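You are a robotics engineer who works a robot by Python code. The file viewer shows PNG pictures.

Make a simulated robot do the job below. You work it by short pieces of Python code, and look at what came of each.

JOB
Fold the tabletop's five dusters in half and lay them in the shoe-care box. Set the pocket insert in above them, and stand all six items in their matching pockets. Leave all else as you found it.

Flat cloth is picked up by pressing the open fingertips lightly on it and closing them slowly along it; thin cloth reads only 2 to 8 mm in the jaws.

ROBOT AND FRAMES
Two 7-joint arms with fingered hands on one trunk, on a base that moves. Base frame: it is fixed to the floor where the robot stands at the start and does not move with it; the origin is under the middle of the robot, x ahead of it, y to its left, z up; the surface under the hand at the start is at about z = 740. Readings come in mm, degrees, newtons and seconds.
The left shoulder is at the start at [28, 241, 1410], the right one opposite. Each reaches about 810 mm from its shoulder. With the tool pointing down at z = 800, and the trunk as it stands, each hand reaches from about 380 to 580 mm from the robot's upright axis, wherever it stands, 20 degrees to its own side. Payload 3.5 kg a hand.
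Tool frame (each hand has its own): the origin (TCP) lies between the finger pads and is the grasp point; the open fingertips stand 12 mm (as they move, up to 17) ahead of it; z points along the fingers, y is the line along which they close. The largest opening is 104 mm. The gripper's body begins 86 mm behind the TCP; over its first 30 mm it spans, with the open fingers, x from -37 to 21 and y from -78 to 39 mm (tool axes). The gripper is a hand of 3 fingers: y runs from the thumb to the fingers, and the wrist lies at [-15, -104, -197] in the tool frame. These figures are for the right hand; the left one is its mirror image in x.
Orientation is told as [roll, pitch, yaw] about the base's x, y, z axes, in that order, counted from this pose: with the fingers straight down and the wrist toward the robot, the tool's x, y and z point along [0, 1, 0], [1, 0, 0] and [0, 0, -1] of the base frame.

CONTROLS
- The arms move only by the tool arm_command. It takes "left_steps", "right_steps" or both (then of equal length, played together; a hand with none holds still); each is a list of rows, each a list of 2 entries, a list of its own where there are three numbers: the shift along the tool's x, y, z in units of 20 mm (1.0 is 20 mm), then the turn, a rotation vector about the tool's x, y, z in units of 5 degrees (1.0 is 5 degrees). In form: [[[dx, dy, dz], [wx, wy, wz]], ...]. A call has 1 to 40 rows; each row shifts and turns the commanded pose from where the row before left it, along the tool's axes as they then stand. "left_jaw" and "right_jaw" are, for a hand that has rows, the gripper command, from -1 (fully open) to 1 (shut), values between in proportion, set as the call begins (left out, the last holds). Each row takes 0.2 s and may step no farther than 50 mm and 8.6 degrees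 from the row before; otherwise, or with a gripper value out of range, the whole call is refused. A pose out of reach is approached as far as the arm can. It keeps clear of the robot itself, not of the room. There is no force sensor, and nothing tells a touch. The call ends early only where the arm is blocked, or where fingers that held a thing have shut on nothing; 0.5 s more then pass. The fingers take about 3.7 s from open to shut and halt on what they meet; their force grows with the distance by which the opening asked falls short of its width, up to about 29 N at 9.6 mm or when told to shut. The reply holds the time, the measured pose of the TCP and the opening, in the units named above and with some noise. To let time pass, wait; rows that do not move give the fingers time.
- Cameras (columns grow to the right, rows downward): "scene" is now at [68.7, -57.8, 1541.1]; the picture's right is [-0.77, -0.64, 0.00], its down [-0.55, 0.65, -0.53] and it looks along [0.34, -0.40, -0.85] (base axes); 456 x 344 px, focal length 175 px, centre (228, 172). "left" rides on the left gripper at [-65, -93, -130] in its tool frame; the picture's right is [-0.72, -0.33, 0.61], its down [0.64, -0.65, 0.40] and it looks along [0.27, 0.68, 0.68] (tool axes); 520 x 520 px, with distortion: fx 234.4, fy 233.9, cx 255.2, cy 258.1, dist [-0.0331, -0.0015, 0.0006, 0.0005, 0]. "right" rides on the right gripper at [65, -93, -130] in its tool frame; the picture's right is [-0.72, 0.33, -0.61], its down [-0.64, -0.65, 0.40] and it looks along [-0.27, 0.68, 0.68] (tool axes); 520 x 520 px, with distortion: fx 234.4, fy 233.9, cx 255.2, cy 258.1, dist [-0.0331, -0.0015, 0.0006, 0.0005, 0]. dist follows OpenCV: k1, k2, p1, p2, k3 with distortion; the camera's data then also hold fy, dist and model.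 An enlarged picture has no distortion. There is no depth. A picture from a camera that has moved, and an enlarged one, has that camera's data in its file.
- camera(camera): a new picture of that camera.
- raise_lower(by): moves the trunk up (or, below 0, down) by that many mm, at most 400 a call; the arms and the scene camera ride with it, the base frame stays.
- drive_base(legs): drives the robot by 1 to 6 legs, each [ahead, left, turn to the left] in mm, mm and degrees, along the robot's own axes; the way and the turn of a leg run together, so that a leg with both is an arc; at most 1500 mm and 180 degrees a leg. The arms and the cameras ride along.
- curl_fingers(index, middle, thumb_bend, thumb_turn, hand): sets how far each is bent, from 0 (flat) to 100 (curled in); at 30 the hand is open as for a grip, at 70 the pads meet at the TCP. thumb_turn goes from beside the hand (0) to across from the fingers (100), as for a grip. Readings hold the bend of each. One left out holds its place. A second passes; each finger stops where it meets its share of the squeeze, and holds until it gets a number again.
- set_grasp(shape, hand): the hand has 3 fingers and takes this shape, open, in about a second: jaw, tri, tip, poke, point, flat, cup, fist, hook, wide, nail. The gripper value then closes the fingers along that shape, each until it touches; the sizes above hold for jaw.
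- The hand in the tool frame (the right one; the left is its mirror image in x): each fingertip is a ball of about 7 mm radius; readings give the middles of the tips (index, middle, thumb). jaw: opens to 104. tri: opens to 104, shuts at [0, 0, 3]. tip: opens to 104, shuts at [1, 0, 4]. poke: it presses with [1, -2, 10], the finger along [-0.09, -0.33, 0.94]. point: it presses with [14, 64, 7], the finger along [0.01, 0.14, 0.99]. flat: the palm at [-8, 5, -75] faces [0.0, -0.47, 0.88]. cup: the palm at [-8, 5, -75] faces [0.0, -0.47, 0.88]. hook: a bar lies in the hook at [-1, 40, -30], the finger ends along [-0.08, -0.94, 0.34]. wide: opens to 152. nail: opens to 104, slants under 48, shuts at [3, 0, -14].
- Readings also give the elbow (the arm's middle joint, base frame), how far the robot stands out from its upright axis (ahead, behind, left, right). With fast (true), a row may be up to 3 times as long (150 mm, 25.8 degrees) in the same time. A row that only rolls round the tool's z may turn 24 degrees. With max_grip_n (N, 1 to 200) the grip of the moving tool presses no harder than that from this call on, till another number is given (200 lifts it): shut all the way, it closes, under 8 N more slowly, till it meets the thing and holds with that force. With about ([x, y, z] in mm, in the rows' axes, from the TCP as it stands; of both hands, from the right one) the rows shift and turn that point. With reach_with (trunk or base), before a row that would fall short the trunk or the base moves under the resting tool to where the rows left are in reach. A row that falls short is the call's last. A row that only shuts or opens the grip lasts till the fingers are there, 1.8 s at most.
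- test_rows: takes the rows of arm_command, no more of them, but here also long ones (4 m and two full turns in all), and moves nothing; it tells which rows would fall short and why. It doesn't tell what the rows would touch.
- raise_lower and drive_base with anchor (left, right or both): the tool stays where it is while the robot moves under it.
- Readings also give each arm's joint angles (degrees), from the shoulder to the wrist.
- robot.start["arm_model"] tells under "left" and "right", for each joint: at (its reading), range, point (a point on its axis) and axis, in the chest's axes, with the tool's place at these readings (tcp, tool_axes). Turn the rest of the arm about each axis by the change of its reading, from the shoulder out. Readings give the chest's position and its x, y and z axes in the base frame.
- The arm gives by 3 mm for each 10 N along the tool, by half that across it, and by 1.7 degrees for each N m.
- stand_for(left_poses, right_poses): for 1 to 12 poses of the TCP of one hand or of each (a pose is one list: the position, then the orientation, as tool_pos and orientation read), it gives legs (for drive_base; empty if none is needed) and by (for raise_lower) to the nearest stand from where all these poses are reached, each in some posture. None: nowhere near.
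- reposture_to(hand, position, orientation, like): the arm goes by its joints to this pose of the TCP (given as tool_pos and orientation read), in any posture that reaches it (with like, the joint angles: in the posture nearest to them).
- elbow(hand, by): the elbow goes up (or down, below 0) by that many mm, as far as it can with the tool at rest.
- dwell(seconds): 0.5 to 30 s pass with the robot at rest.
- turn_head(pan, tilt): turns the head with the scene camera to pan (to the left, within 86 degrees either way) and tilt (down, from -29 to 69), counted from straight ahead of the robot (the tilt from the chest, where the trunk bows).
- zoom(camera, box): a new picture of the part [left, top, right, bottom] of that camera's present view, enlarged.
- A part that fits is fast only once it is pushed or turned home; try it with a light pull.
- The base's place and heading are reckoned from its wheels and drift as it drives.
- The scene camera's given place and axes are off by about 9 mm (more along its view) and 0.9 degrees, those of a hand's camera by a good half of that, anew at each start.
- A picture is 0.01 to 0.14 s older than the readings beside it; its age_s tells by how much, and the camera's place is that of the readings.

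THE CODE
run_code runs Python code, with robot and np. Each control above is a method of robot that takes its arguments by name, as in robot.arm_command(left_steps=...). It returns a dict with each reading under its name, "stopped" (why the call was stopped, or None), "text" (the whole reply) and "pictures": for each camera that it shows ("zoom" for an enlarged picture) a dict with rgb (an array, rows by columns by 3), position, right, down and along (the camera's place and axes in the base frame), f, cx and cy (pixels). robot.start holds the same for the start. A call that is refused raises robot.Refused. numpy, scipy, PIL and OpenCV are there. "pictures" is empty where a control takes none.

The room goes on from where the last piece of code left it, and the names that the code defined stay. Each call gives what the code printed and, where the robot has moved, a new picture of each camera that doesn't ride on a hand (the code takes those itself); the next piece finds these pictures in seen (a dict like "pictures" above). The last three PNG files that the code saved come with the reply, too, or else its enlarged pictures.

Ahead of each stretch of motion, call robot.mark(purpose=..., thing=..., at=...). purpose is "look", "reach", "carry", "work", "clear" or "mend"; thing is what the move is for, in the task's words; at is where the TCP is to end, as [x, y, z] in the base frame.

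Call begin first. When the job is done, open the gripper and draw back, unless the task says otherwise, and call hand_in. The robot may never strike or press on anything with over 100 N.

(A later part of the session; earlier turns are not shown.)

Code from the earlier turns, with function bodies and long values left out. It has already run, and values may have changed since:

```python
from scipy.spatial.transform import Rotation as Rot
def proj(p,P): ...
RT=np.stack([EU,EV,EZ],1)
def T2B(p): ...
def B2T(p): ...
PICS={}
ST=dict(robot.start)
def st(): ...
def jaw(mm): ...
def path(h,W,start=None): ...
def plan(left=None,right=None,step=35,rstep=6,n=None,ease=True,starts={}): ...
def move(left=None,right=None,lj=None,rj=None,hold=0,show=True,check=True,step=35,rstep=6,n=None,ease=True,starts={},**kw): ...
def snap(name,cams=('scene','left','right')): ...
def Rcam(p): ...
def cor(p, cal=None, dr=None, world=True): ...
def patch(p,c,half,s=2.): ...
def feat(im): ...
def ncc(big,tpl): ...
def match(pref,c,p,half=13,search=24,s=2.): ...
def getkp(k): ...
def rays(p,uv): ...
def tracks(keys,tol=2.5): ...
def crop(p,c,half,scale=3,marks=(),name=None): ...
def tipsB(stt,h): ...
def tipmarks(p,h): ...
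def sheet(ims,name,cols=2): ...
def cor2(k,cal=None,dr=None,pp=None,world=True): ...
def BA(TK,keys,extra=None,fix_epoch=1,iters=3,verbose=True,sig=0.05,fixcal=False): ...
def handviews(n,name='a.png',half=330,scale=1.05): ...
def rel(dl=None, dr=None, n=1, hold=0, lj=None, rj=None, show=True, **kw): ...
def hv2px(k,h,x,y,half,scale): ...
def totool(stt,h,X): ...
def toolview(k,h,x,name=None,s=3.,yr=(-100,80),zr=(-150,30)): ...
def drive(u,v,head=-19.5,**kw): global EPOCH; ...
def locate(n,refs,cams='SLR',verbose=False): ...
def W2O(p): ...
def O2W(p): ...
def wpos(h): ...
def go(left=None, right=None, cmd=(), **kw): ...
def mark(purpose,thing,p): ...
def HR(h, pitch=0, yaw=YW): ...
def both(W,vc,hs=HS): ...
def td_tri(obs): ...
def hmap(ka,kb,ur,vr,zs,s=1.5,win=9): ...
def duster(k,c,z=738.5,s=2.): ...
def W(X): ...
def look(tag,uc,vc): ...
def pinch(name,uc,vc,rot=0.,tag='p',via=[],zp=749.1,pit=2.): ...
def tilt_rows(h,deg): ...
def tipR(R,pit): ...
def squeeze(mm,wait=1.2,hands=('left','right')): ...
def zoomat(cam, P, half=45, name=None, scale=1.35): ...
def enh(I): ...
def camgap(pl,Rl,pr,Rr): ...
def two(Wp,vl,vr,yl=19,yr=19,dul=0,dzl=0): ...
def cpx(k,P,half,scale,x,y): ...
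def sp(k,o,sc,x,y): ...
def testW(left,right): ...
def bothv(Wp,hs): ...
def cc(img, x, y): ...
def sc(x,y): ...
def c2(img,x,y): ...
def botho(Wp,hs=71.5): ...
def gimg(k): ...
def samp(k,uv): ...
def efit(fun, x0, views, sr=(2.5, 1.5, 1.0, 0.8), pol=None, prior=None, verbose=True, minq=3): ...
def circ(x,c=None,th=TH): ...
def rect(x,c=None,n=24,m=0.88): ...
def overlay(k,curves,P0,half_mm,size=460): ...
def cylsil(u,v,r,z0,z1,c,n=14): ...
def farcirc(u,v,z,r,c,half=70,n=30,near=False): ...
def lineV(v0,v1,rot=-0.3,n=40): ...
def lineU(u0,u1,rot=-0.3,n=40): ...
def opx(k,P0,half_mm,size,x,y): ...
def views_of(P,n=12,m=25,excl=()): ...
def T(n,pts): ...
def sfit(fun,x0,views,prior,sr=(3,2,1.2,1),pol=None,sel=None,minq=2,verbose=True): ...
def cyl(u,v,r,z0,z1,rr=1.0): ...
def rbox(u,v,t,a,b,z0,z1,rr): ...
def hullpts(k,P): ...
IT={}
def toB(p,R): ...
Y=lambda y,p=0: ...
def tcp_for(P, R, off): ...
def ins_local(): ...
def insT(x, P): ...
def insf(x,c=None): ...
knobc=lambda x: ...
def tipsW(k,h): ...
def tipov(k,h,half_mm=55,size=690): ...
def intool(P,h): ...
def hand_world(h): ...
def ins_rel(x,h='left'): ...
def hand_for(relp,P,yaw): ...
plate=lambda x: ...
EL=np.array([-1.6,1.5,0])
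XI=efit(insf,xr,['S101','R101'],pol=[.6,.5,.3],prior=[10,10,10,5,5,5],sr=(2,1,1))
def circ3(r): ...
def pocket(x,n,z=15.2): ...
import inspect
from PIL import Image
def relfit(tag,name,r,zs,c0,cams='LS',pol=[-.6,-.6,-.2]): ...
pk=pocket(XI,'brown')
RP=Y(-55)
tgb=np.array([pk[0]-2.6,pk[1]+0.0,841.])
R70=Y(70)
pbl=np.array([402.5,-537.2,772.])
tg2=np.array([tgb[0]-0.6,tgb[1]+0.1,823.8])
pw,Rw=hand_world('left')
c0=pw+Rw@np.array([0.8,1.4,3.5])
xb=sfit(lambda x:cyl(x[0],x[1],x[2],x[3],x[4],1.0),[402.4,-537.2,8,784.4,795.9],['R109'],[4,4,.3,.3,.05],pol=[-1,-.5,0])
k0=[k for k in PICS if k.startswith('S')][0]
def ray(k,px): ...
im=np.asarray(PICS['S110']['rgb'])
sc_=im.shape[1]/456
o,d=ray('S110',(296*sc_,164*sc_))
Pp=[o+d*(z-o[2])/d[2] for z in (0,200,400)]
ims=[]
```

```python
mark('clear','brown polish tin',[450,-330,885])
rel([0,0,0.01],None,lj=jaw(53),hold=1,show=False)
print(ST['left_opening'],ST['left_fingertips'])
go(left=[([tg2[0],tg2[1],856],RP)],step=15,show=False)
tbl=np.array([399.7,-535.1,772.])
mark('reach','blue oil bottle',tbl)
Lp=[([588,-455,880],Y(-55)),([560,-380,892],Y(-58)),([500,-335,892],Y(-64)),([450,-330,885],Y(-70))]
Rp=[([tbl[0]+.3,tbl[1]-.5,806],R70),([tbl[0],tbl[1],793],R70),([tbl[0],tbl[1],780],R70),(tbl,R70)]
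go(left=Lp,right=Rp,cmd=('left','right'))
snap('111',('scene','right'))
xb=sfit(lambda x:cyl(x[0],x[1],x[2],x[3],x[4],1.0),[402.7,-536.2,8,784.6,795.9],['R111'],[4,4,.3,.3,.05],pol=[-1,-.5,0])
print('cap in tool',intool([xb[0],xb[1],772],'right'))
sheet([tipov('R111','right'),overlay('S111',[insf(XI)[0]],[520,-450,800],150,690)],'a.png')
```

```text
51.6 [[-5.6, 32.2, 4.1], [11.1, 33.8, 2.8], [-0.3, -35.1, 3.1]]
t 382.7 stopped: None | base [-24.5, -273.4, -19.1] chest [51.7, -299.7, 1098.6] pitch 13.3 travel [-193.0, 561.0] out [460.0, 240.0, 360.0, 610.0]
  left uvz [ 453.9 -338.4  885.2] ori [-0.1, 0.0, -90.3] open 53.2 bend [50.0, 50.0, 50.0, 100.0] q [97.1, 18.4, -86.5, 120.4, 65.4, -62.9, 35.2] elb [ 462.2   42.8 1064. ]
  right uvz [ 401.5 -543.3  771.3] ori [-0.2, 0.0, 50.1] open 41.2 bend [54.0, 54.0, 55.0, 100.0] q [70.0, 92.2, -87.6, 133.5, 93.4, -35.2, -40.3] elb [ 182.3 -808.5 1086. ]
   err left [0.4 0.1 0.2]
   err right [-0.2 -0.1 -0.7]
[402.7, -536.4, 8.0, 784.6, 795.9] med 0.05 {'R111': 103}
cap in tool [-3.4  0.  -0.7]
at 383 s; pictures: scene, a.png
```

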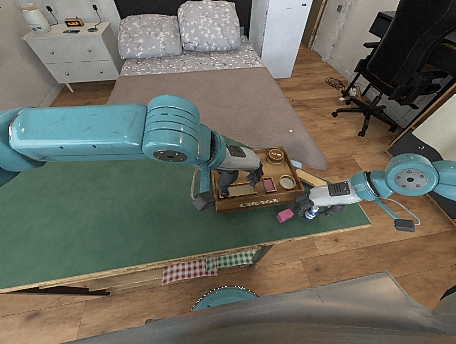

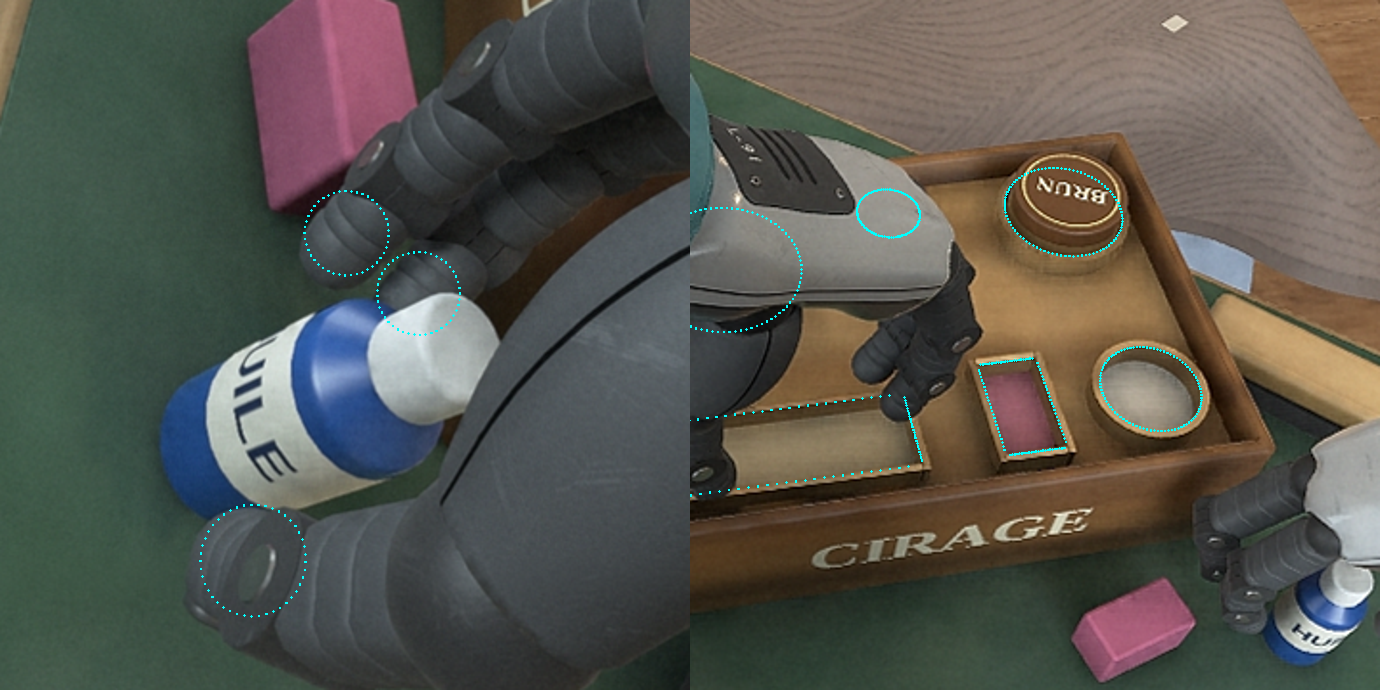

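```python
rel(None,[0,0,0.01],rj=jaw(16.5),hold=3,max_grip_n=12)
snap('112',('scene','right'))
def botfit(k,x0,prior=[4,4,.05,3,3],verbose=True):
    # bottle: base centre u,v,z and lean (deg about v, about u): silhouette of the blue/white body and cap
    def f(x):
        Rm=Rot.from_euler('yx',x[3:5],degrees=True).as_matrix();return cyl(0,0,8,47.6,58.9,1.0)@Rm.T+np.array(x[:3])
    return sfit(f,x0,[k],prior,pol=[-1,-.5,0],verbose=verbose)
def botc(x):
    Rm=Rot.from_euler('yx',x[3:5],degrees=True).as_matrix()
    return [circ([0,0,z,r])[0]@Rm.T+np.array(x[:3]) for z,r in((0.5,12.7),(38,12.9),(58.9,7.5))]
x=botfit('R112',[402.7,-536.4,737,0,0],[4,4,.05,.05,.05])
print(intool([x[0],x[1],772],'right'))
sheet([overlay('R112',botc(x),pbl,55,690),overlay('S112',botc(x),pbl,70,690)],'a.png')
```

```text
t 384.8 stopped: None | base [-24.5, -273.4, -19.1] chest [51.7, -299.8, 1098.6] pitch 13.3 travel [-193.0, 561.0] out [460.0, 240.0, 370.0, 610.0]
  left uvz [ 454.1 -337.9  885.5] ori [-0.1, 0.0, -90.2] open 53.2 bend [50.0, 50.0, 50.0, 100.0] q [97.1, 18.5, -86.5, 120.4, 65.6, -62.9, 35.1] elb [ 461.9   43.7 1064. ]
  right uvz [ 401.6 -543.2  771.5] ori [-0.2, 0.0, 50.1] open 21.6 bend [63.0, 62.0, 62.0, 100.0] q [70.1, 92.2, -87.6, 133.5, 93.4, -35.2, -40.3] elb [ 182.3 -808.5 1086. ]
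  tips [[-6.1, 34.2, 4.8], [11.1, 34.7, 3.6], [-0.3, -35.1, 3.1]] [[6.0, 16.6, 3.0], [-11.0, 16.5, 4.5], [0.2, -17.5, 2.3]]
[405.1, -535.1, 737.0, 0.0, 0.0] med 0.07 {'R112': 101}
[-5.2  1.8 -0.5]
at 385 s; pictures: scene, a.png
```

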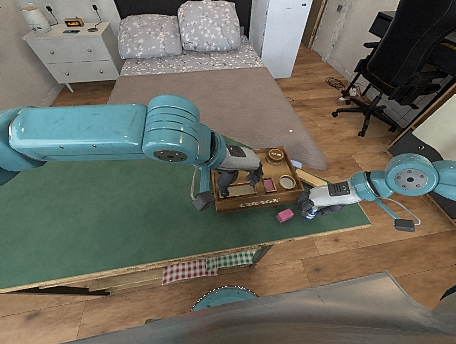

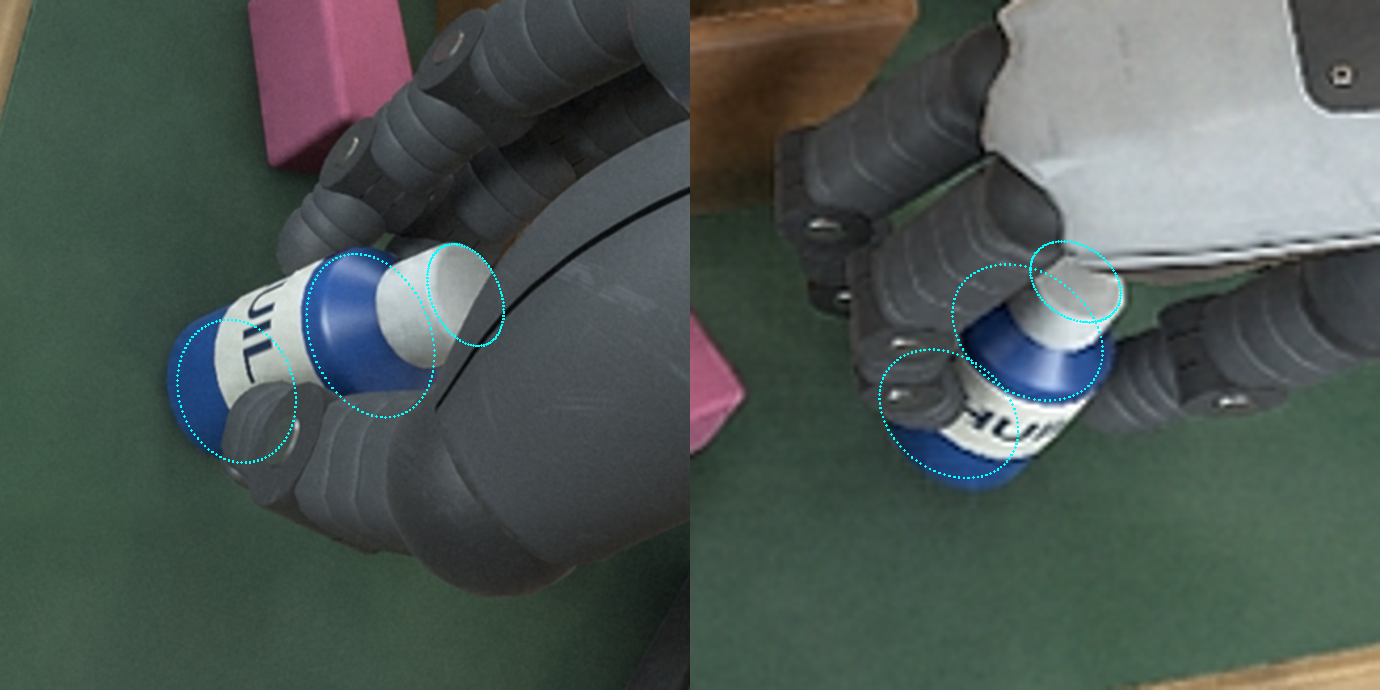

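```python
pk=pocket(XI,'blue')
mark('carry','blue oil bottle',[pk[0],pk[1],832])
go(right=[([tbl[0],tbl[1],812],R70)],step=15,cmd=('right',))
snap('113',('scene','right'))
print(ST['right_opening'],ST['right_fingertips'])
def bot3(x):
    Rm=Rot.from_euler('yx',x[3:5],degrees=True).as_matrix()
    return np.vstack([cyl(0,0,8,47.6,58.9,1.0),cyl(0,0,12.9,0,38,1.5)])@Rm.T+np.array(x[:3])
pw,Rw=hand_world('right')
x0=[402.9,-536.2,737+pw[2]-771.5,2.3,-1.2]
c0=np.array(x0[:3])+[0,0,30]
sheet([overlay('R113',botc(x0),c0,55,690),overlay('S113',botc(x0),c0,60,690)],'a.png')
```

```text
t 386.2 stopped: None | base [-24.5, -273.4, -19.1] chest [51.7, -299.8, 1098.6] pitch 13.3 travel [-193.0, 561.0] out [460.0, 240.0, 370.0, 610.0]
  left uvz [ 454.1 -337.9  885.5] ori [-0.1, 0.0, -90.2] open 53.2 bend [50.0, 50.0, 50.0, 100.0] q [97.1, 18.5, -86.5, 120.4, 65.6, -62.9, 35.1] elb [ 461.9   43.7 1064. ]
  right uvz [ 401.3 -543.3  811.3] ori [-0.2, 0.0, 50.0] open 20.4 bend [63.0, 63.0, 62.0, 100.0] q [73.3, 95.6, -82.6, 137.0, 98.5, -41.0, -39.2] elb [ 168.8 -809.1 1098. ]
   err right [-0.4 -0.1 -0.7]
20.4 [[6.0, 16.2, 4.0], [-11.8, 16.7, 3.0], [-0.2, -16.0, 1.5]]
at 386 s; pictures: scene, a.png
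```

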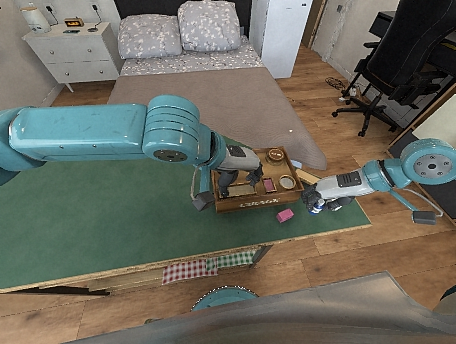

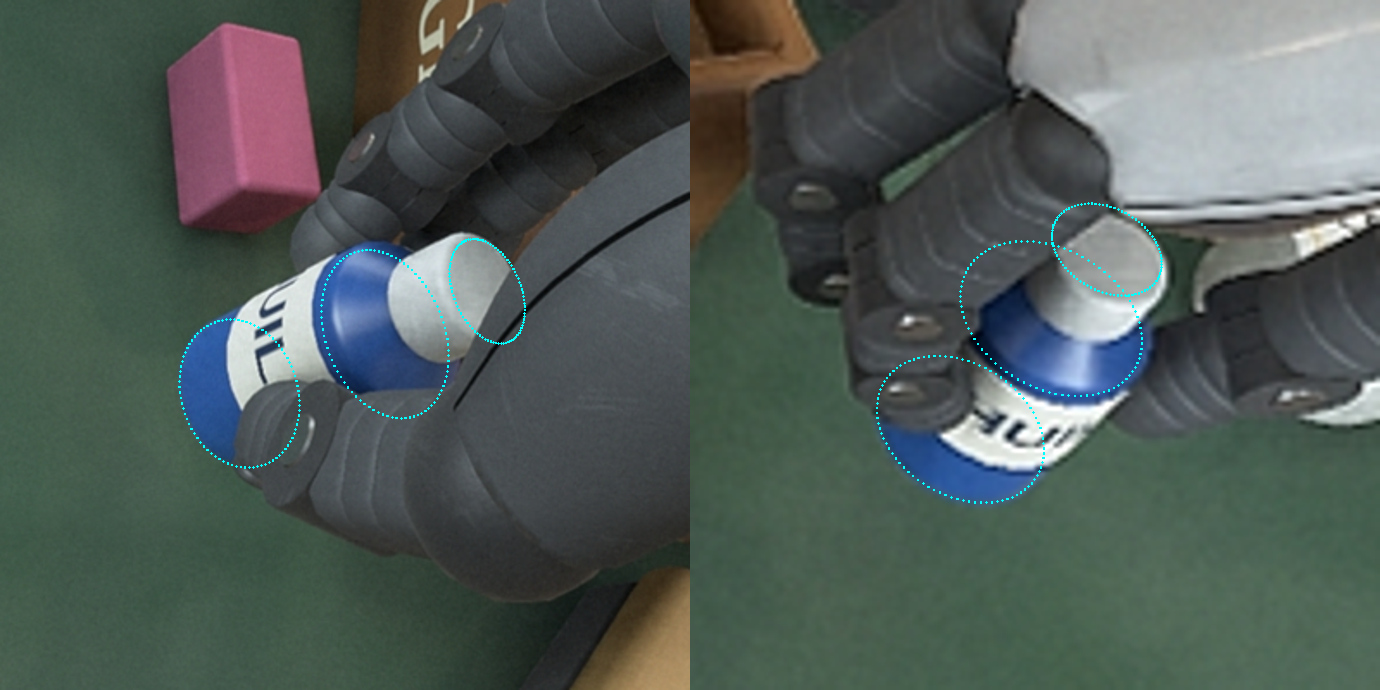

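```python
ob=intool(x0[:3],'right');print(ob)
R62=Y(62)
tgl=tcp_for([pk[0],pk[1],815.],R62,ob);print(tgl)
Rp=[([408,-533,852],R70),([470,-500,872],Y(68)),([563,-440,872],Y(64)),([tgl[0]-4,tgl[1]-4,863],R62),(tgl,R62)]
go(right=Rp,cmd=('right',),step=30)
snap('114',('scene','right','left'))
pw,Rw=hand_world('right');b0=pw+Rw@ob;print(b0,ST['right_opening'])
xi=efit(insf,XI,['R114'],pol=[.6,.5,.3],prior=[5,5,3,1,.3,.3])
xb=[b0[0],b0[1],b0[2],2,-1]
sheet([overlay('R114',botc(xb)+[insf(xi)[0]],pk+[0,0,15],60,690),overlay('S114',botc(xb)+[insf(XI)[0]],pk+[0,0,15],70,690),overlay('L114',botc(xb)+[insf(XI)[0]],pk+[0,0,15],70,690)],'a.png')
```

```text
[-3.6  0.3 34.5]
[ 592.9 -402.1  849.5]
t 389.0 stopped: None | base [-24.5, -273.4, -19.1] chest [51.3, -299.7, 1099.7] pitch 13.2 travel [-193.0, 561.0] out [570.0, 240.0, 360.0, 520.0]
  left uvz [ 454.2 -338.   885.5] ori [-0.1, 0.1, -90.3] open 53.2 bend [50.0, 50.0, 50.0, 100.0] q [97.6, 18.5, -87.2, 120.3, 65.6, -62.1, 35.3] elb [ 461.9   43.7 1068. ]
  right uvz [ 595.6 -411.4  849.2] ori [-0.1, 0.1, 42.0] open 20.4 bend [63.0, 63.0, 62.0, 100.0] q [89.1, 50.7, -80.9, 106.4, 85.7, -54.0, -8.2] elb [ 375.2 -721.1 1048. ]
   err right [-0.3  0.3 -0.3]
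[ 596.  -403.4  814.7] 20.4
[540.5, -398.0, 792.9, -0.8, 0.3, 0.0] med 0.13 {'R114': 407}
at 389 s; pictures: scene, a.png
```

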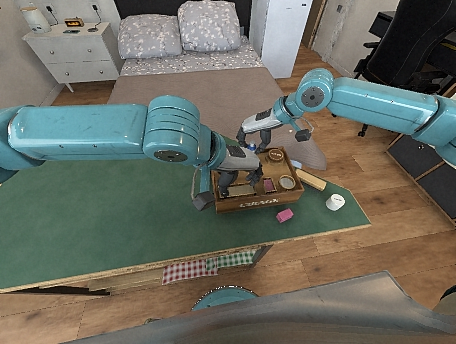

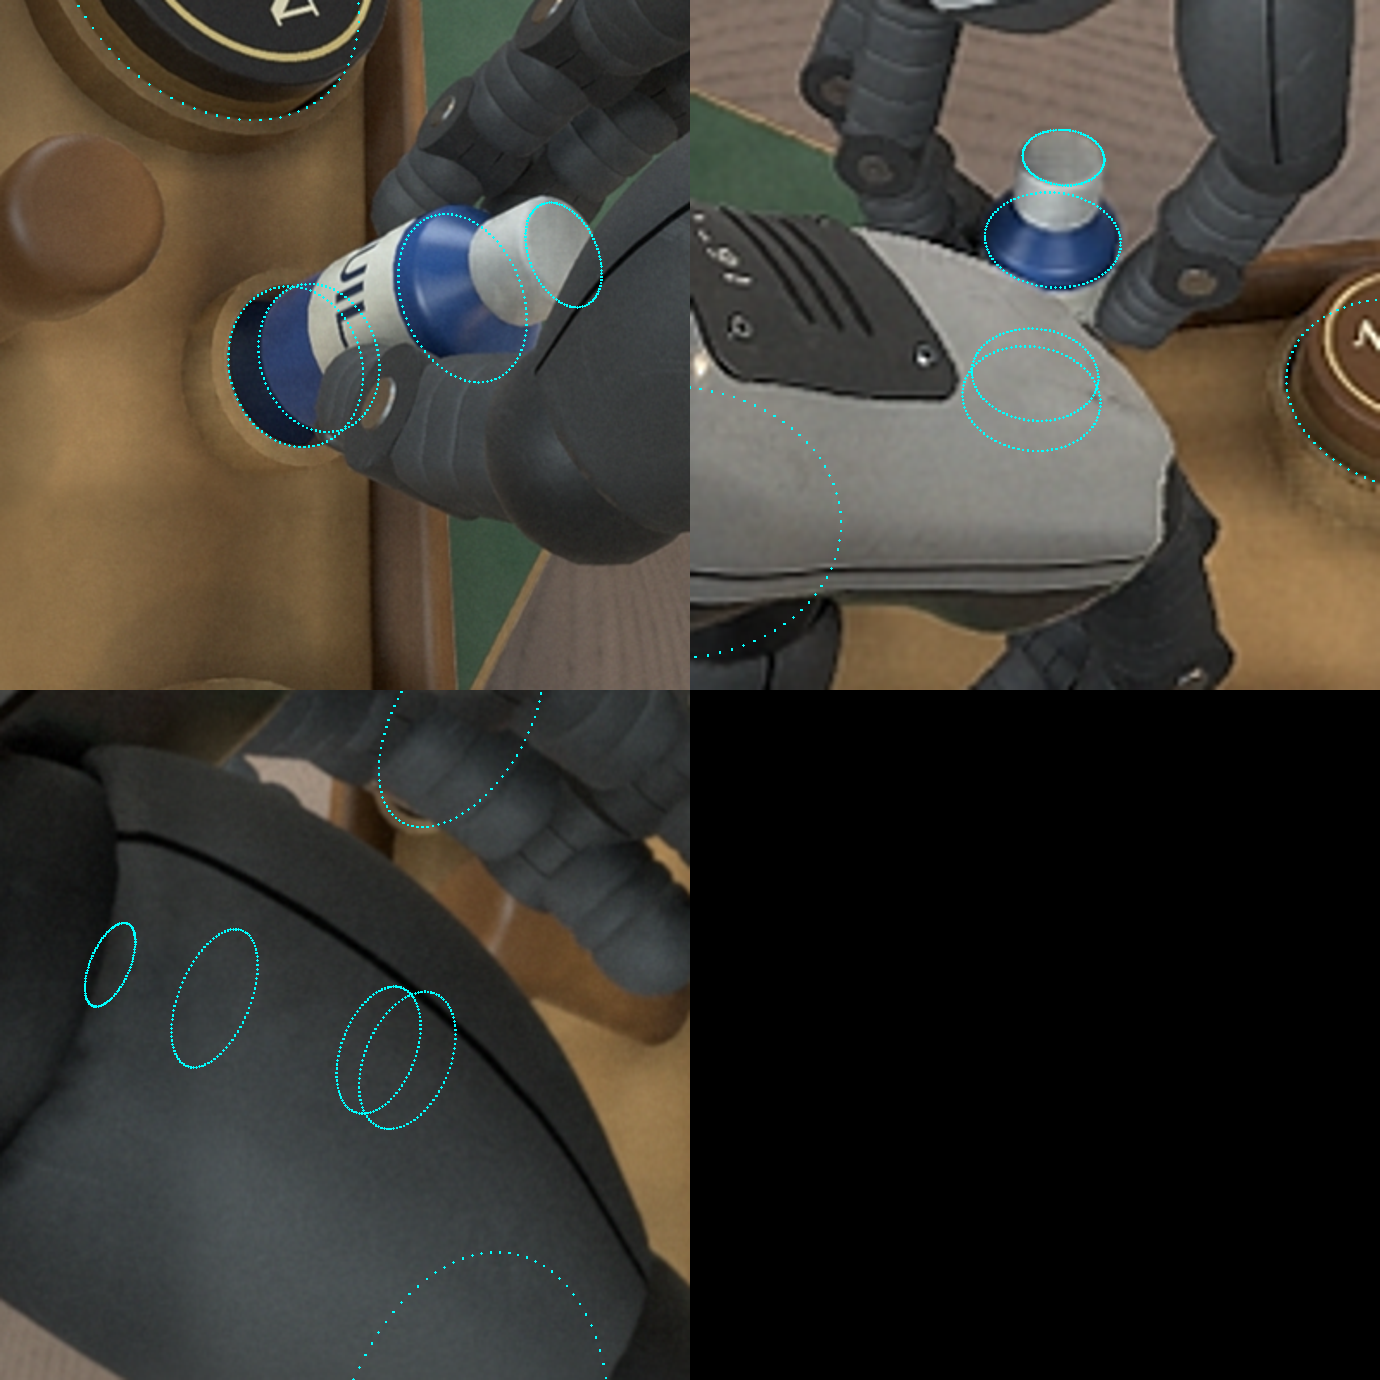

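```python
print(pocket(xi,'blue'))
tg2=np.array([tgl[0]+0.1,tgl[1]+0.2,832.3])
go(right=[(tg2,R62)],cmd=('right',),step=6)
snap('115',('scene','right'))
pw,Rw=hand_world('right');b0=pw+Rw@ob;print(b0,ST['right_opening'],ST['right_fingertips'])
xb=[b0[0],b0[1],b0[2],2,-1]
sheet([overlay('R115',botc(xb)[1:],pk+[0,0,15],60,690),overlay('S115',botc(xb)[1:],pk+[0,0,15],70,690)],'a.png')
```

```text
[ 596.  -403.1  807.8]
t 390.3 stopped: None | base [-24.5, -273.4, -19.1] chest [51.3, -299.7, 1099.8] pitch 13.2 travel [-193.0, 561.0] out [570.0, 240.0, 360.0, 520.0]
  left uvz [ 454.1 -337.9  885.5] ori [-0.1, 0.0, -90.2] open 53.2 bend [50.0, 50.0, 50.0, 100.0] q [97.6, 18.6, -87.2, 120.3, 65.6, -62.1, 35.3] elb [ 461.9   43.7 1068. ]
  right uvz [ 595.9 -411.5  832.3] ori [-0.2, 0.0, 42.0] open 20.4 bend [63.0, 63.0, 62.0, 100.0] q [87.2, 50.4, -81.5, 105.7, 84.3, -52.3, -8.8] elb [ 374.9 -720.2 1040. ]
   err right [-0.  0.  0.]
[ 596.4 -403.4  797.8] 20.4 [[6.0, 16.2, 4.0], [-11.8, 16.7, 3.0], [-0.2, -16.0, 1.5]]
at 390 s; pictures: scene, a.png
```

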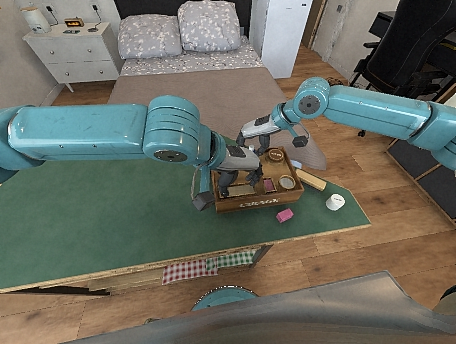

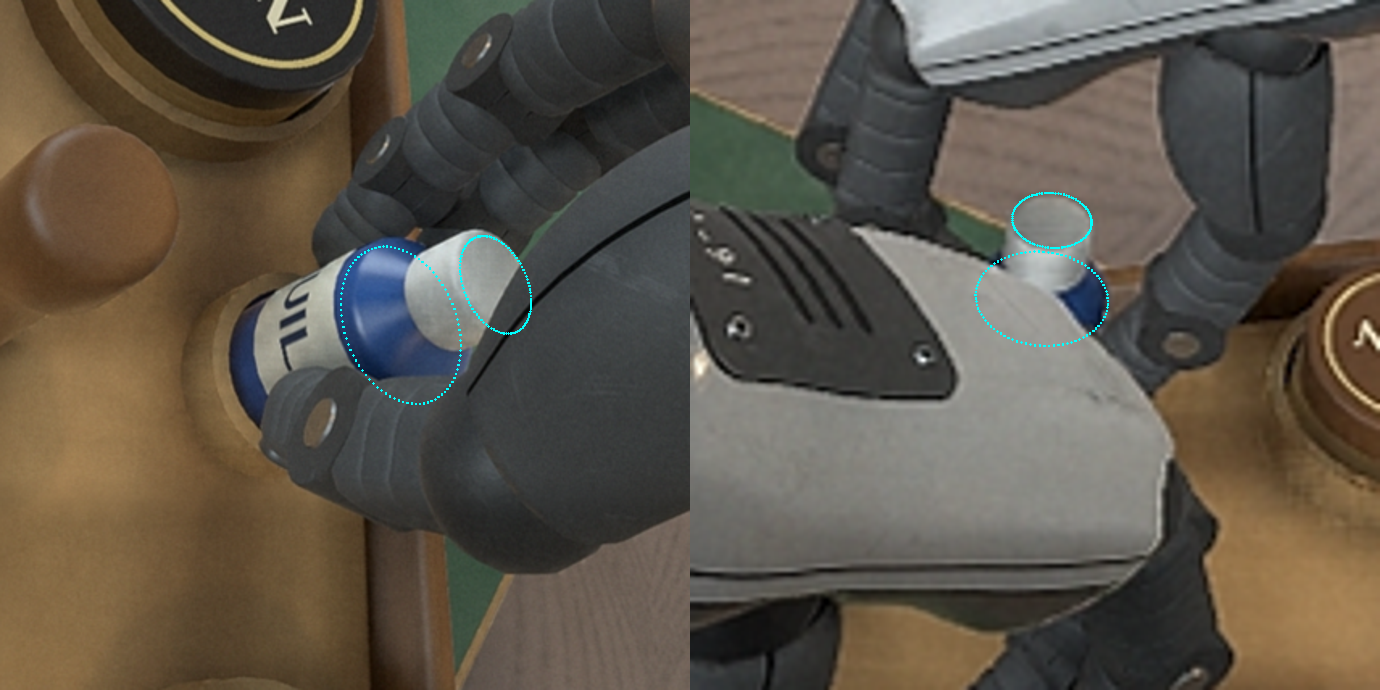

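```python
mark('clear','blue oil bottle',[tg2[0],tg2[1],882])
rel(None,[0,0,0.01],rj=jaw(38),hold=2,show=False)
print(ST['right_opening'],ST['right_fingertips'])
go(right=[([tg2[0],tg2[1],882],R62)],step=18,show=False)
RK=Y(-74.8)
ppk=np.array([411.6,-466.6,763.5])
tpk=tcp_for(ppk+EL,RK,[2.3,0,0]);print(tpk)
mark('reach','pink eraser',tpk)
Lp=[([440,-350,882],Y(-71)),([420,-400,872],Y(-73)),([tpk[0]+1,-450,840],RK),([tpk[0],tpk[1],792],RK)]
Rp=[([580,-460,890],Y(58)),([545,-535,888],Y(48)),([505,-595,875],Y(37)),([480,-625,860],Y(30))]
go(left=Lp,right=Rp,cmd=('left','right'),lj=jaw(52),rj=jaw(50))
snap('116')
fp=lambda x:rbox(x[0],x[1],x[2],x[3],x[4],x[5],x[6],1.5)
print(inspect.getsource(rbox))
xp=sfit(fp,IT['pink'],['L116'],[4,4,4,.3,.3,.05,.05],pol=[-1,0,-.3])
print('in tool',intool([xp[0],xp[1],763],'left'))
xps=sfit(fp,IT['pink'],['S115'],[4,4,4,.3,.3,.05,.05],pol=[-1,0,-.3])
sheet([overlay('L116',[hullpts('L116',fp(xp))],ppk,60,690),overlay('S116',[insf(XI)[0]],[530,-420,800],150,690)],'a.png')
```

```text
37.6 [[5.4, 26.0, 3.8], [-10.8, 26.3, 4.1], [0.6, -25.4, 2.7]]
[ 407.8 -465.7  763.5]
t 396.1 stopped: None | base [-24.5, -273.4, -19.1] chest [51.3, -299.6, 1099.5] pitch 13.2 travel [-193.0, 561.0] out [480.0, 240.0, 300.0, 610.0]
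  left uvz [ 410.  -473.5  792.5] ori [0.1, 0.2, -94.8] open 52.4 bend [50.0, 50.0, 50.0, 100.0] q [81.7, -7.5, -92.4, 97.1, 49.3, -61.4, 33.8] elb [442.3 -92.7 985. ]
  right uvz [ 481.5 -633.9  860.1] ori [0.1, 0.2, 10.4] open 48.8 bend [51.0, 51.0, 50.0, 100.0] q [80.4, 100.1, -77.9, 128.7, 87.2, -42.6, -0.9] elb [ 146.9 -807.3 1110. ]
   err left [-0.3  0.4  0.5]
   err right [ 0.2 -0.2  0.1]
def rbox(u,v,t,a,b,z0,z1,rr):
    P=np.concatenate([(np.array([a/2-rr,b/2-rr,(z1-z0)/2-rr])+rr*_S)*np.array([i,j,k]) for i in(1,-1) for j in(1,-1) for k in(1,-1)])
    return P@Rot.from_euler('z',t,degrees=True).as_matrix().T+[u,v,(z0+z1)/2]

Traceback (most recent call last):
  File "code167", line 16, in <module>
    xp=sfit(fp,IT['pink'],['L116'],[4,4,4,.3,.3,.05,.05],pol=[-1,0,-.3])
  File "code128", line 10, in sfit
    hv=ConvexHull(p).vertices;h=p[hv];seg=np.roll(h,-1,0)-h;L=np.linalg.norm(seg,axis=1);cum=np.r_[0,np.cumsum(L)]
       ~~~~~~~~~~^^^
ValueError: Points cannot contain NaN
at 396 s; pictures: scene, 3976_zoom.png, 3977_zoom.png, 3978_zoom.png
```

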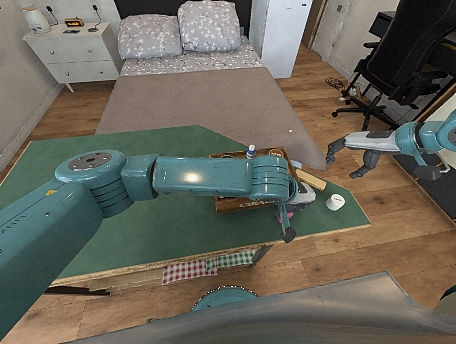

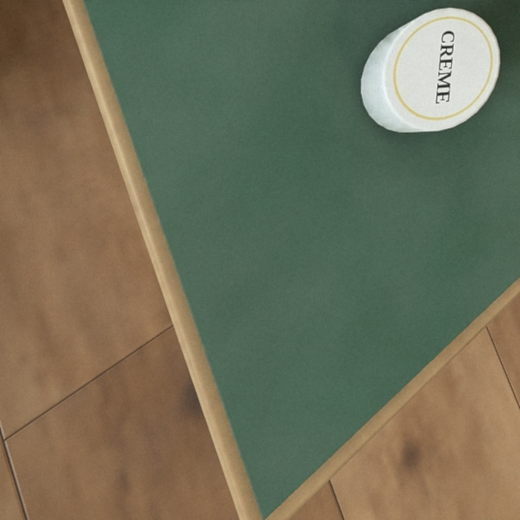

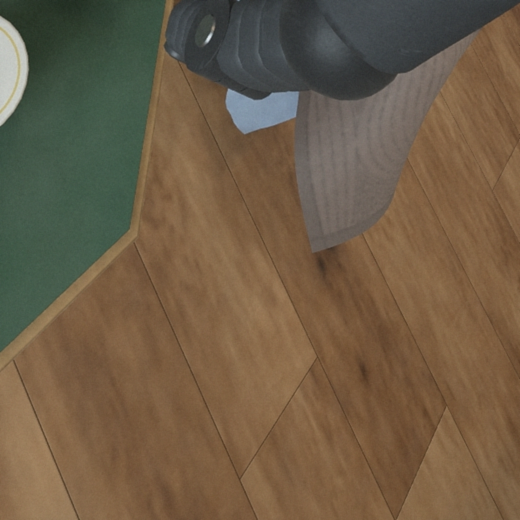

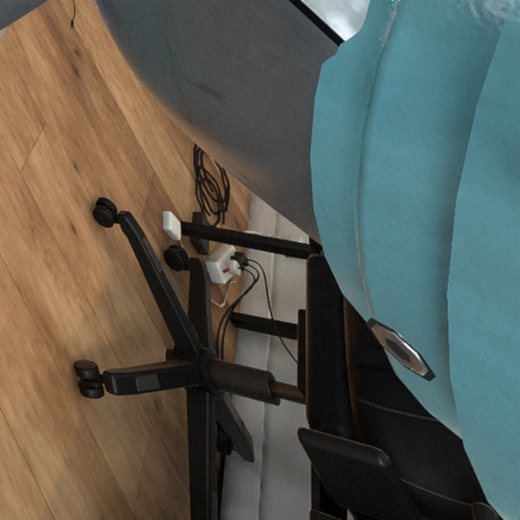

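```python
P=fp(IT['pink']);print(P.shape,np.isnan(P).sum(),np.isnan(proj(cor2('L116'),T2B(P))).sum())
sheet([overlay('L116',[P[::7]],ppk,60,690),overlay('S116',[insf(XI)[0]],[530,-420,800],150,690),overlay('R116',[P[::7]],ppk,60,690)],'a.png')
```

```text
(200, 3) 0 0
at 396 s; pictures: a.png
```

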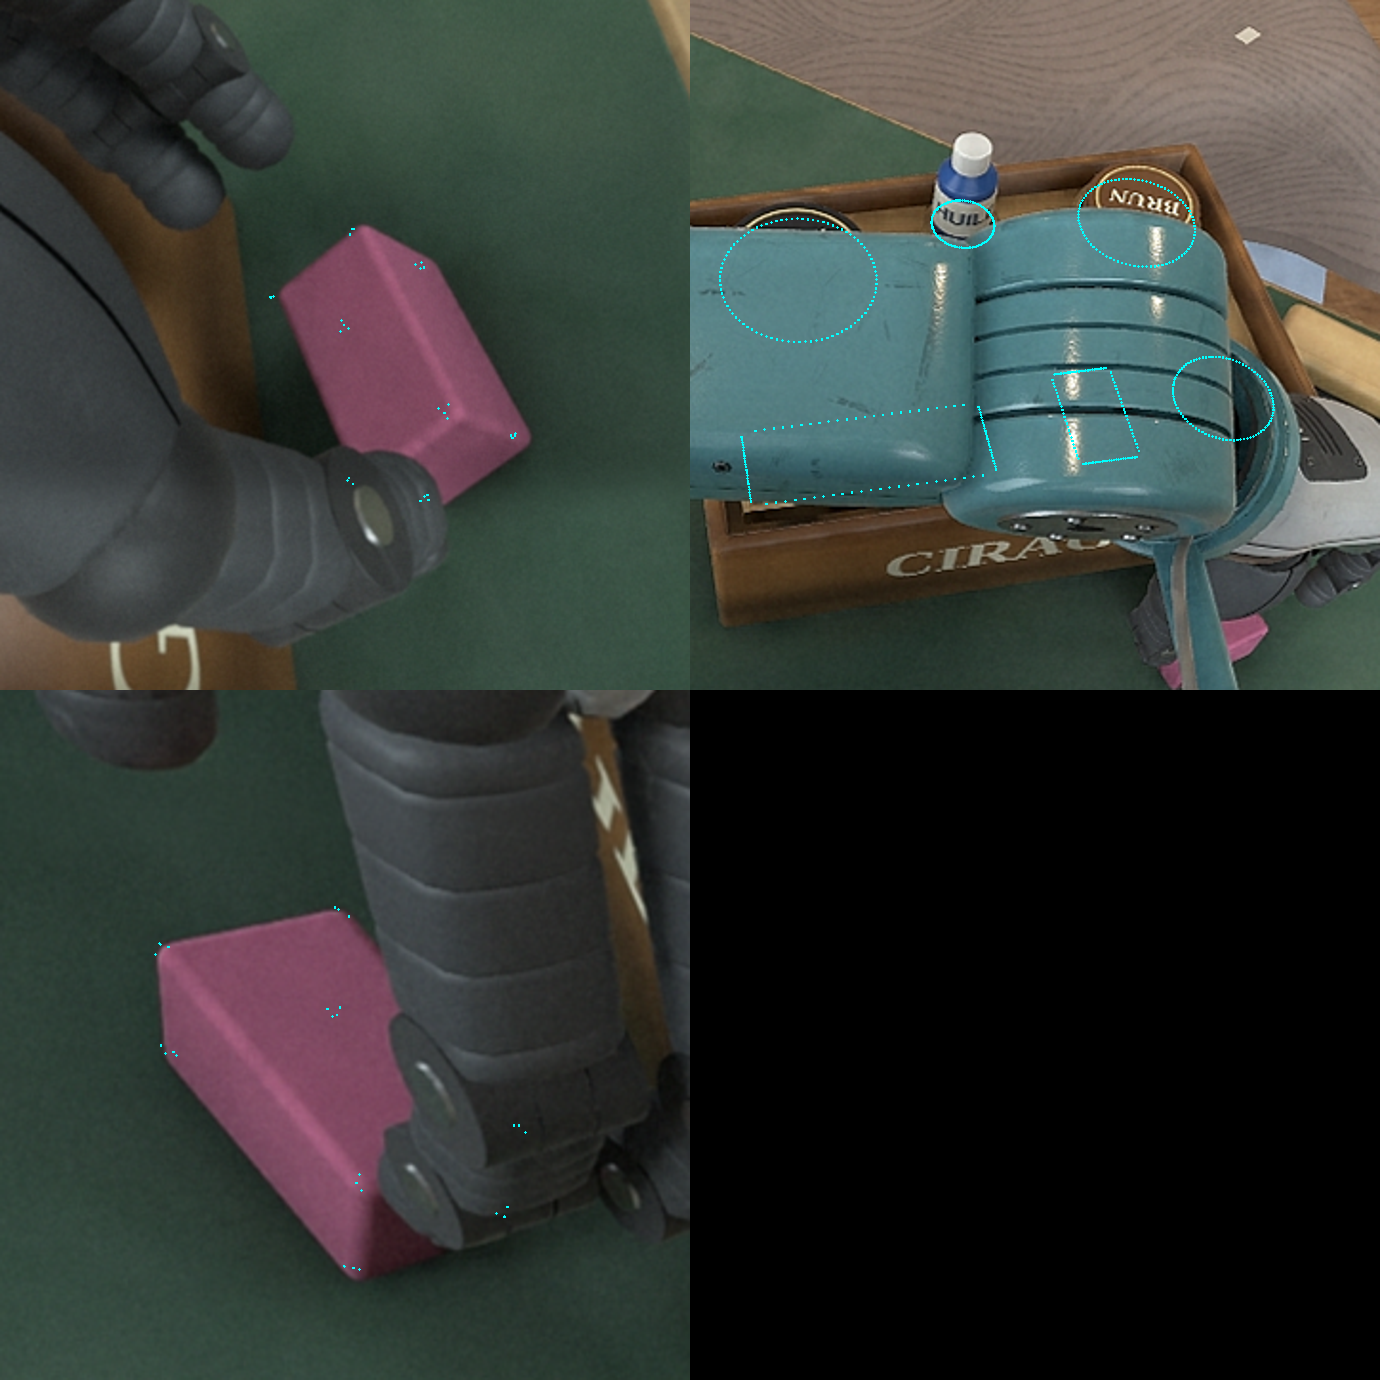

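```python
PKs=IT['pink'][3:]
fp3=lambda x:rbox(x[0],x[1],x[2],*PKs,1.5)
for k in ['L116','S115','R116','R113']:
    try:
        xp=sfit(fp3,IT['pink'][:3],[k],[4,4,4],pol=[-1,0,-.3])
        print(k,'in tool',intool([xp[0],xp[1],763],'left'))
    except Exception as e: print(k,repr(e))
```

```text
L116 ValueError('Points cannot contain NaN')
[411.7, -465.8, 106.3] med 0.29 {'S115': 118}
S115 in tool [ 3.9  1.6 29.5]
[411.8, -467.1, 106.6] med 0.33 {'R116': 84}
R116 in tool [ 3.7  3.  29.5]
[411.5, -467.3, 109.6] med 0.35 {'R113': 119}
R113 in tool [ 3.3  3.  29.5]
at 396 s; pictures: none, as the robot has not moved
```

```python
for sr in [(3,),(2,),(2,1.2,1)]:
    try:
        xp=sfit(fp3,[410,-467,106],['L116'],[4,4,4],pol=[-1,0,-.3],sr=sr)
        print('in tool',intool([xp[0],xp[1],763],'left'))
    except Exception as e: print(sr,repr(e))
print(np.isfinite(proj(cor2('L116'),T2B(fp3([410,-467,106])))).all(1).mean(), PICS['L116'].keys())
```

```text
[409.4, -466.4, 106.4] med 0.22 {'L116': 113}
in tool [ 1.5  1.6 29.5]
[409.4, -466.5, 106.3] med 0.16 {'L116': 98}
in tool [ 1.5  1.7 29.5]
[409.4, -466.5, 106.7] med 0.18 {'L116': 91}
in tool [ 1.5  1.8 29.5]
1.0 dict_keys(['position', 'right', 'down', 'along', 'rgb', 'f', 'cx', 'cy', 'cam', 'state', 'epoch'])
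at 396 s; pictures: none, as the robot has not moved
```

```python
RK=Y(-73.6)
tpk=np.array([408.5,-465.3,763.3])
go(left=[([tpk[0],tpk[1],780],RK),(tpk,RK)],step=12,cmd=('left',))
rel([0,0,0.01],None,lj=jaw(33),hold=3,max_grip_n=12)
snap('117',('left','right'))
xp=sfit(fp3,[409.4,-466.5,106.5],['L117'],[4,4,4],pol=[-1,0,-.3],sr=(2,1.2,1))
print('in tool',intool([xp[0],xp[1],763],'left'))
sheet([overlay('L117',[hullpts('L117',fp3(xp))],ppk,55,690),overlay('R117',[],ppk,55,690)],'a.png')
```

```text
t 397.4 stopped: None | base [-24.5, -273.4, -19.1] chest [51.4, -299.7, 1099.4] pitch 13.2 travel [-193.0, 561.0] out [480.0, 240.0, 300.0, 610.0]
  left uvz [ 411.4 -472.6  763.4] ori [0.1, 0.2, -93.8] open 52.4 bend [50.0, 50.0, 50.0, 100.0] q [75.7, -7.1, -92.3, 95.0, 44.4, -61.3, 31.8] elb [429.9 -90.7 957. ]
  right uvz [ 481.8 -633.8  860.2] ori [0.0, 0.2, 10.4] open 48.8 bend [51.0, 51.0, 50.0, 100.0] q [84.8, 99.9, -81.8, 128.6, 86.9, -43.5, -1.0] elb [ 146.  -807.6 1106. ]
   err left [0.4 0.9 0.1]
t 399.4 stopped: None | base [-24.5, -273.4, -19.1] chest [51.4, -299.7, 1099.4] pitch 13.2 travel [-193.0, 561.0] out [480.0, 240.0, 300.0, 610.0]
  left uvz [ 411.2 -472.9  763.7] ori [0.1, 0.2, -93.8] open 35.6 bend [58.0, 57.0, 56.0, 100.0] q [75.7, -7.1, -92.3, 95.0, 44.4, -61.3, 31.8] elb [429.9 -90.7 957. ]
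  right uvz [ 481.8 -633.9  860.2] ori [0.1, 0.2, 10.4] open 48.8 bend [51.0, 51.0, 50.0, 100.0] q [84.8, 99.9, -81.7, 128.6, 86.9, -43.5, -1.0] elb [ 146.  -807.6 1106. ]
  tips [[-5.8, 24.2, 4.2], [11.2, 24.1, 4.4], [-0.6, -25.0, 3.1]] [[5.6, 32.0, 4.1], [-11.6, 32.2, 5.0], [0.3, -33.3, 2.4]]
[408.5, -464.6, 108.5] med 0.25 {'L117': 102}
in tool [-0.2 -0.1  0.7]
at 399 s; pictures: scene, a.png
```

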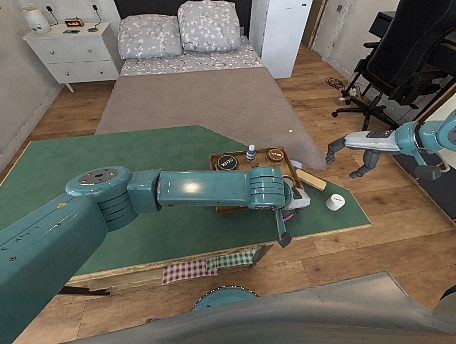

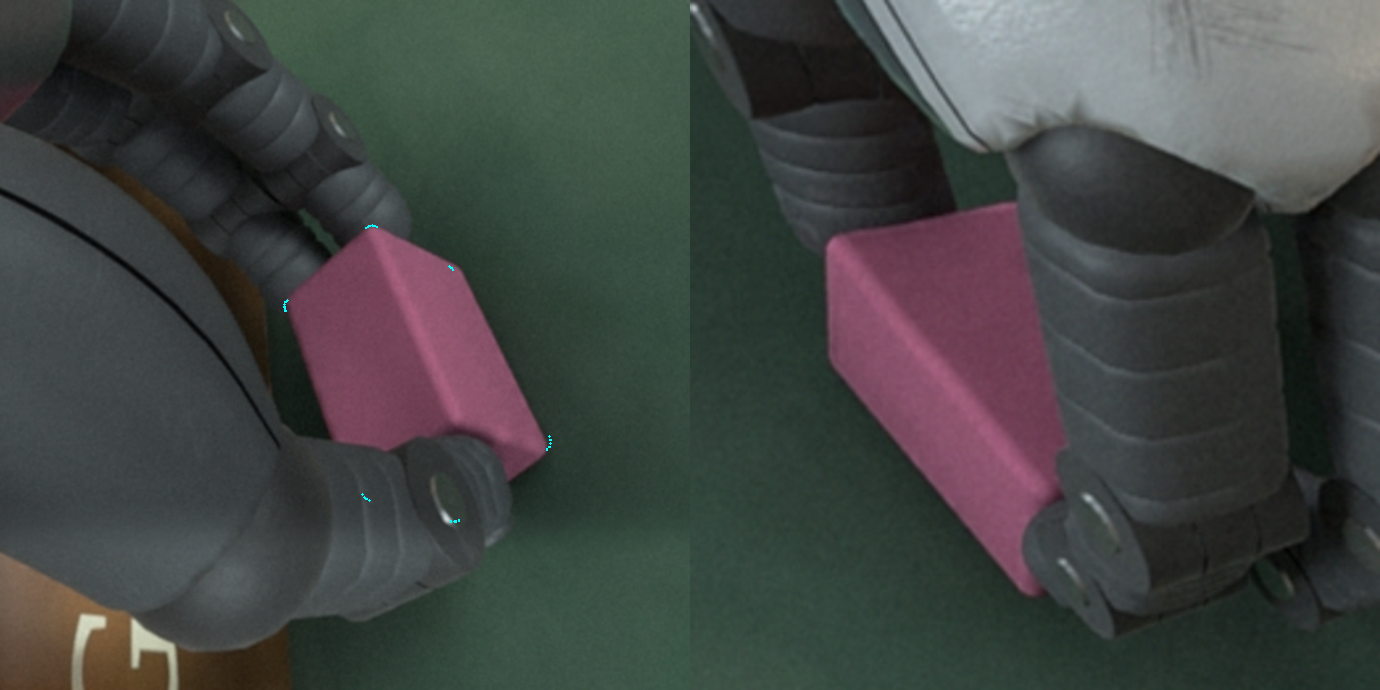

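```python
pk=pocket(XI,'pink');RQ=Y(-2.0)
tgp=np.array([pk[0]-1.7,pk[1]-0.3,841.])   # the left camera sees the insert at about (-1.9,-0.5) from XI
mark('carry','pink eraser',[tgp[0],tgp[1],824])
go(left=[([408.5,-464.5,815],RK),([425,-458,850],Y(-55)),([468,-440,856],Y(-18)),(tgp,RQ)],cmd=('left',),step=25)
snap('118')
pw,Rw=hand_world('left');c0=pw+Rw@np.array([-0.2,-0.1,0.7]);print(c0,ST['left_opening'],ST['left_fingertips'])
xi=efit(insf,XI,['L118'],pol=[.6,.5,.3],prior=[5,5,3,1,.3,.3]);print(pocket(xi,'pink'))
def fpk(x):
    Rm=Rot.from_euler('yx',x[4:6],degrees=True).as_matrix()
    return rbox(0,0,x[3],38.7,21.8,-25.5,0,1.5)@Rm.T+np.array(x[:3])
xp=sfit(fpk,[c0[0],c0[1],c0[2],0,0,0],['L118'],[4,4,.05,4,.05,.05],pol=[-.3,.7,-.7],sr=(2,1.2,1))
sheet([overlay('L118',[hullpts('L118',fpk(xp)),insf(xi)[0]],pk+[0,0,12],55,690),overlay('S118',[insf(XI)[0]],pk,70,690),overlay('R118',[insf(XI)[0],hullpts('R118',fpk(xp))],pk+[0,0,12],60,690)],'a.png')
```

```text
t 403.3 stopped: None | base [-24.5, -273.4, -19.1] chest [51.6, -299.8, 1098.9] pitch 13.2 travel [-193.0, 561.0] out [490.0, 240.0, 310.0, 610.0]
  left uvz [ 490.4 -440.9  840.8] ori [0.1, -0.1, -22.1] open 34.8 bend [57.0, 56.0, 57.0, 100.0] q [88.9, -18.2, -90.1, 88.4, 39.6, -101.4, 98.5] elb [ 437.  -146.5 1026. ]
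  right uvz [ 481.8 -633.9  860.2] ori [0.1, 0.2, 10.4] open 48.8 bend [51.0, 51.0, 50.0, 100.0] q [84.9, 100.0, -81.6, 128.7, 87.0, -43.6, -1.0] elb [ 146.  -807.6 1106. ]
   err left [-0.2  0.  -0.2]
[ 487.6 -432.3  840.1] 34.8 [[-5.8, 24.2, 4.2], [10.9, 25.1, 3.9], [-0.7, -26.1, 2.5]]
[540.1, -398.7, 792.6, -0.7, 0.0, -0.0] med 0.10 {'L118': 273}
[ 488.9 -432.1  807.9]
[487.3, -432.3, 840.1, -1.4, 0.0, -0.0] med 0.24 {'L118': 91}
at 403 s; pictures: scene, a.png
```

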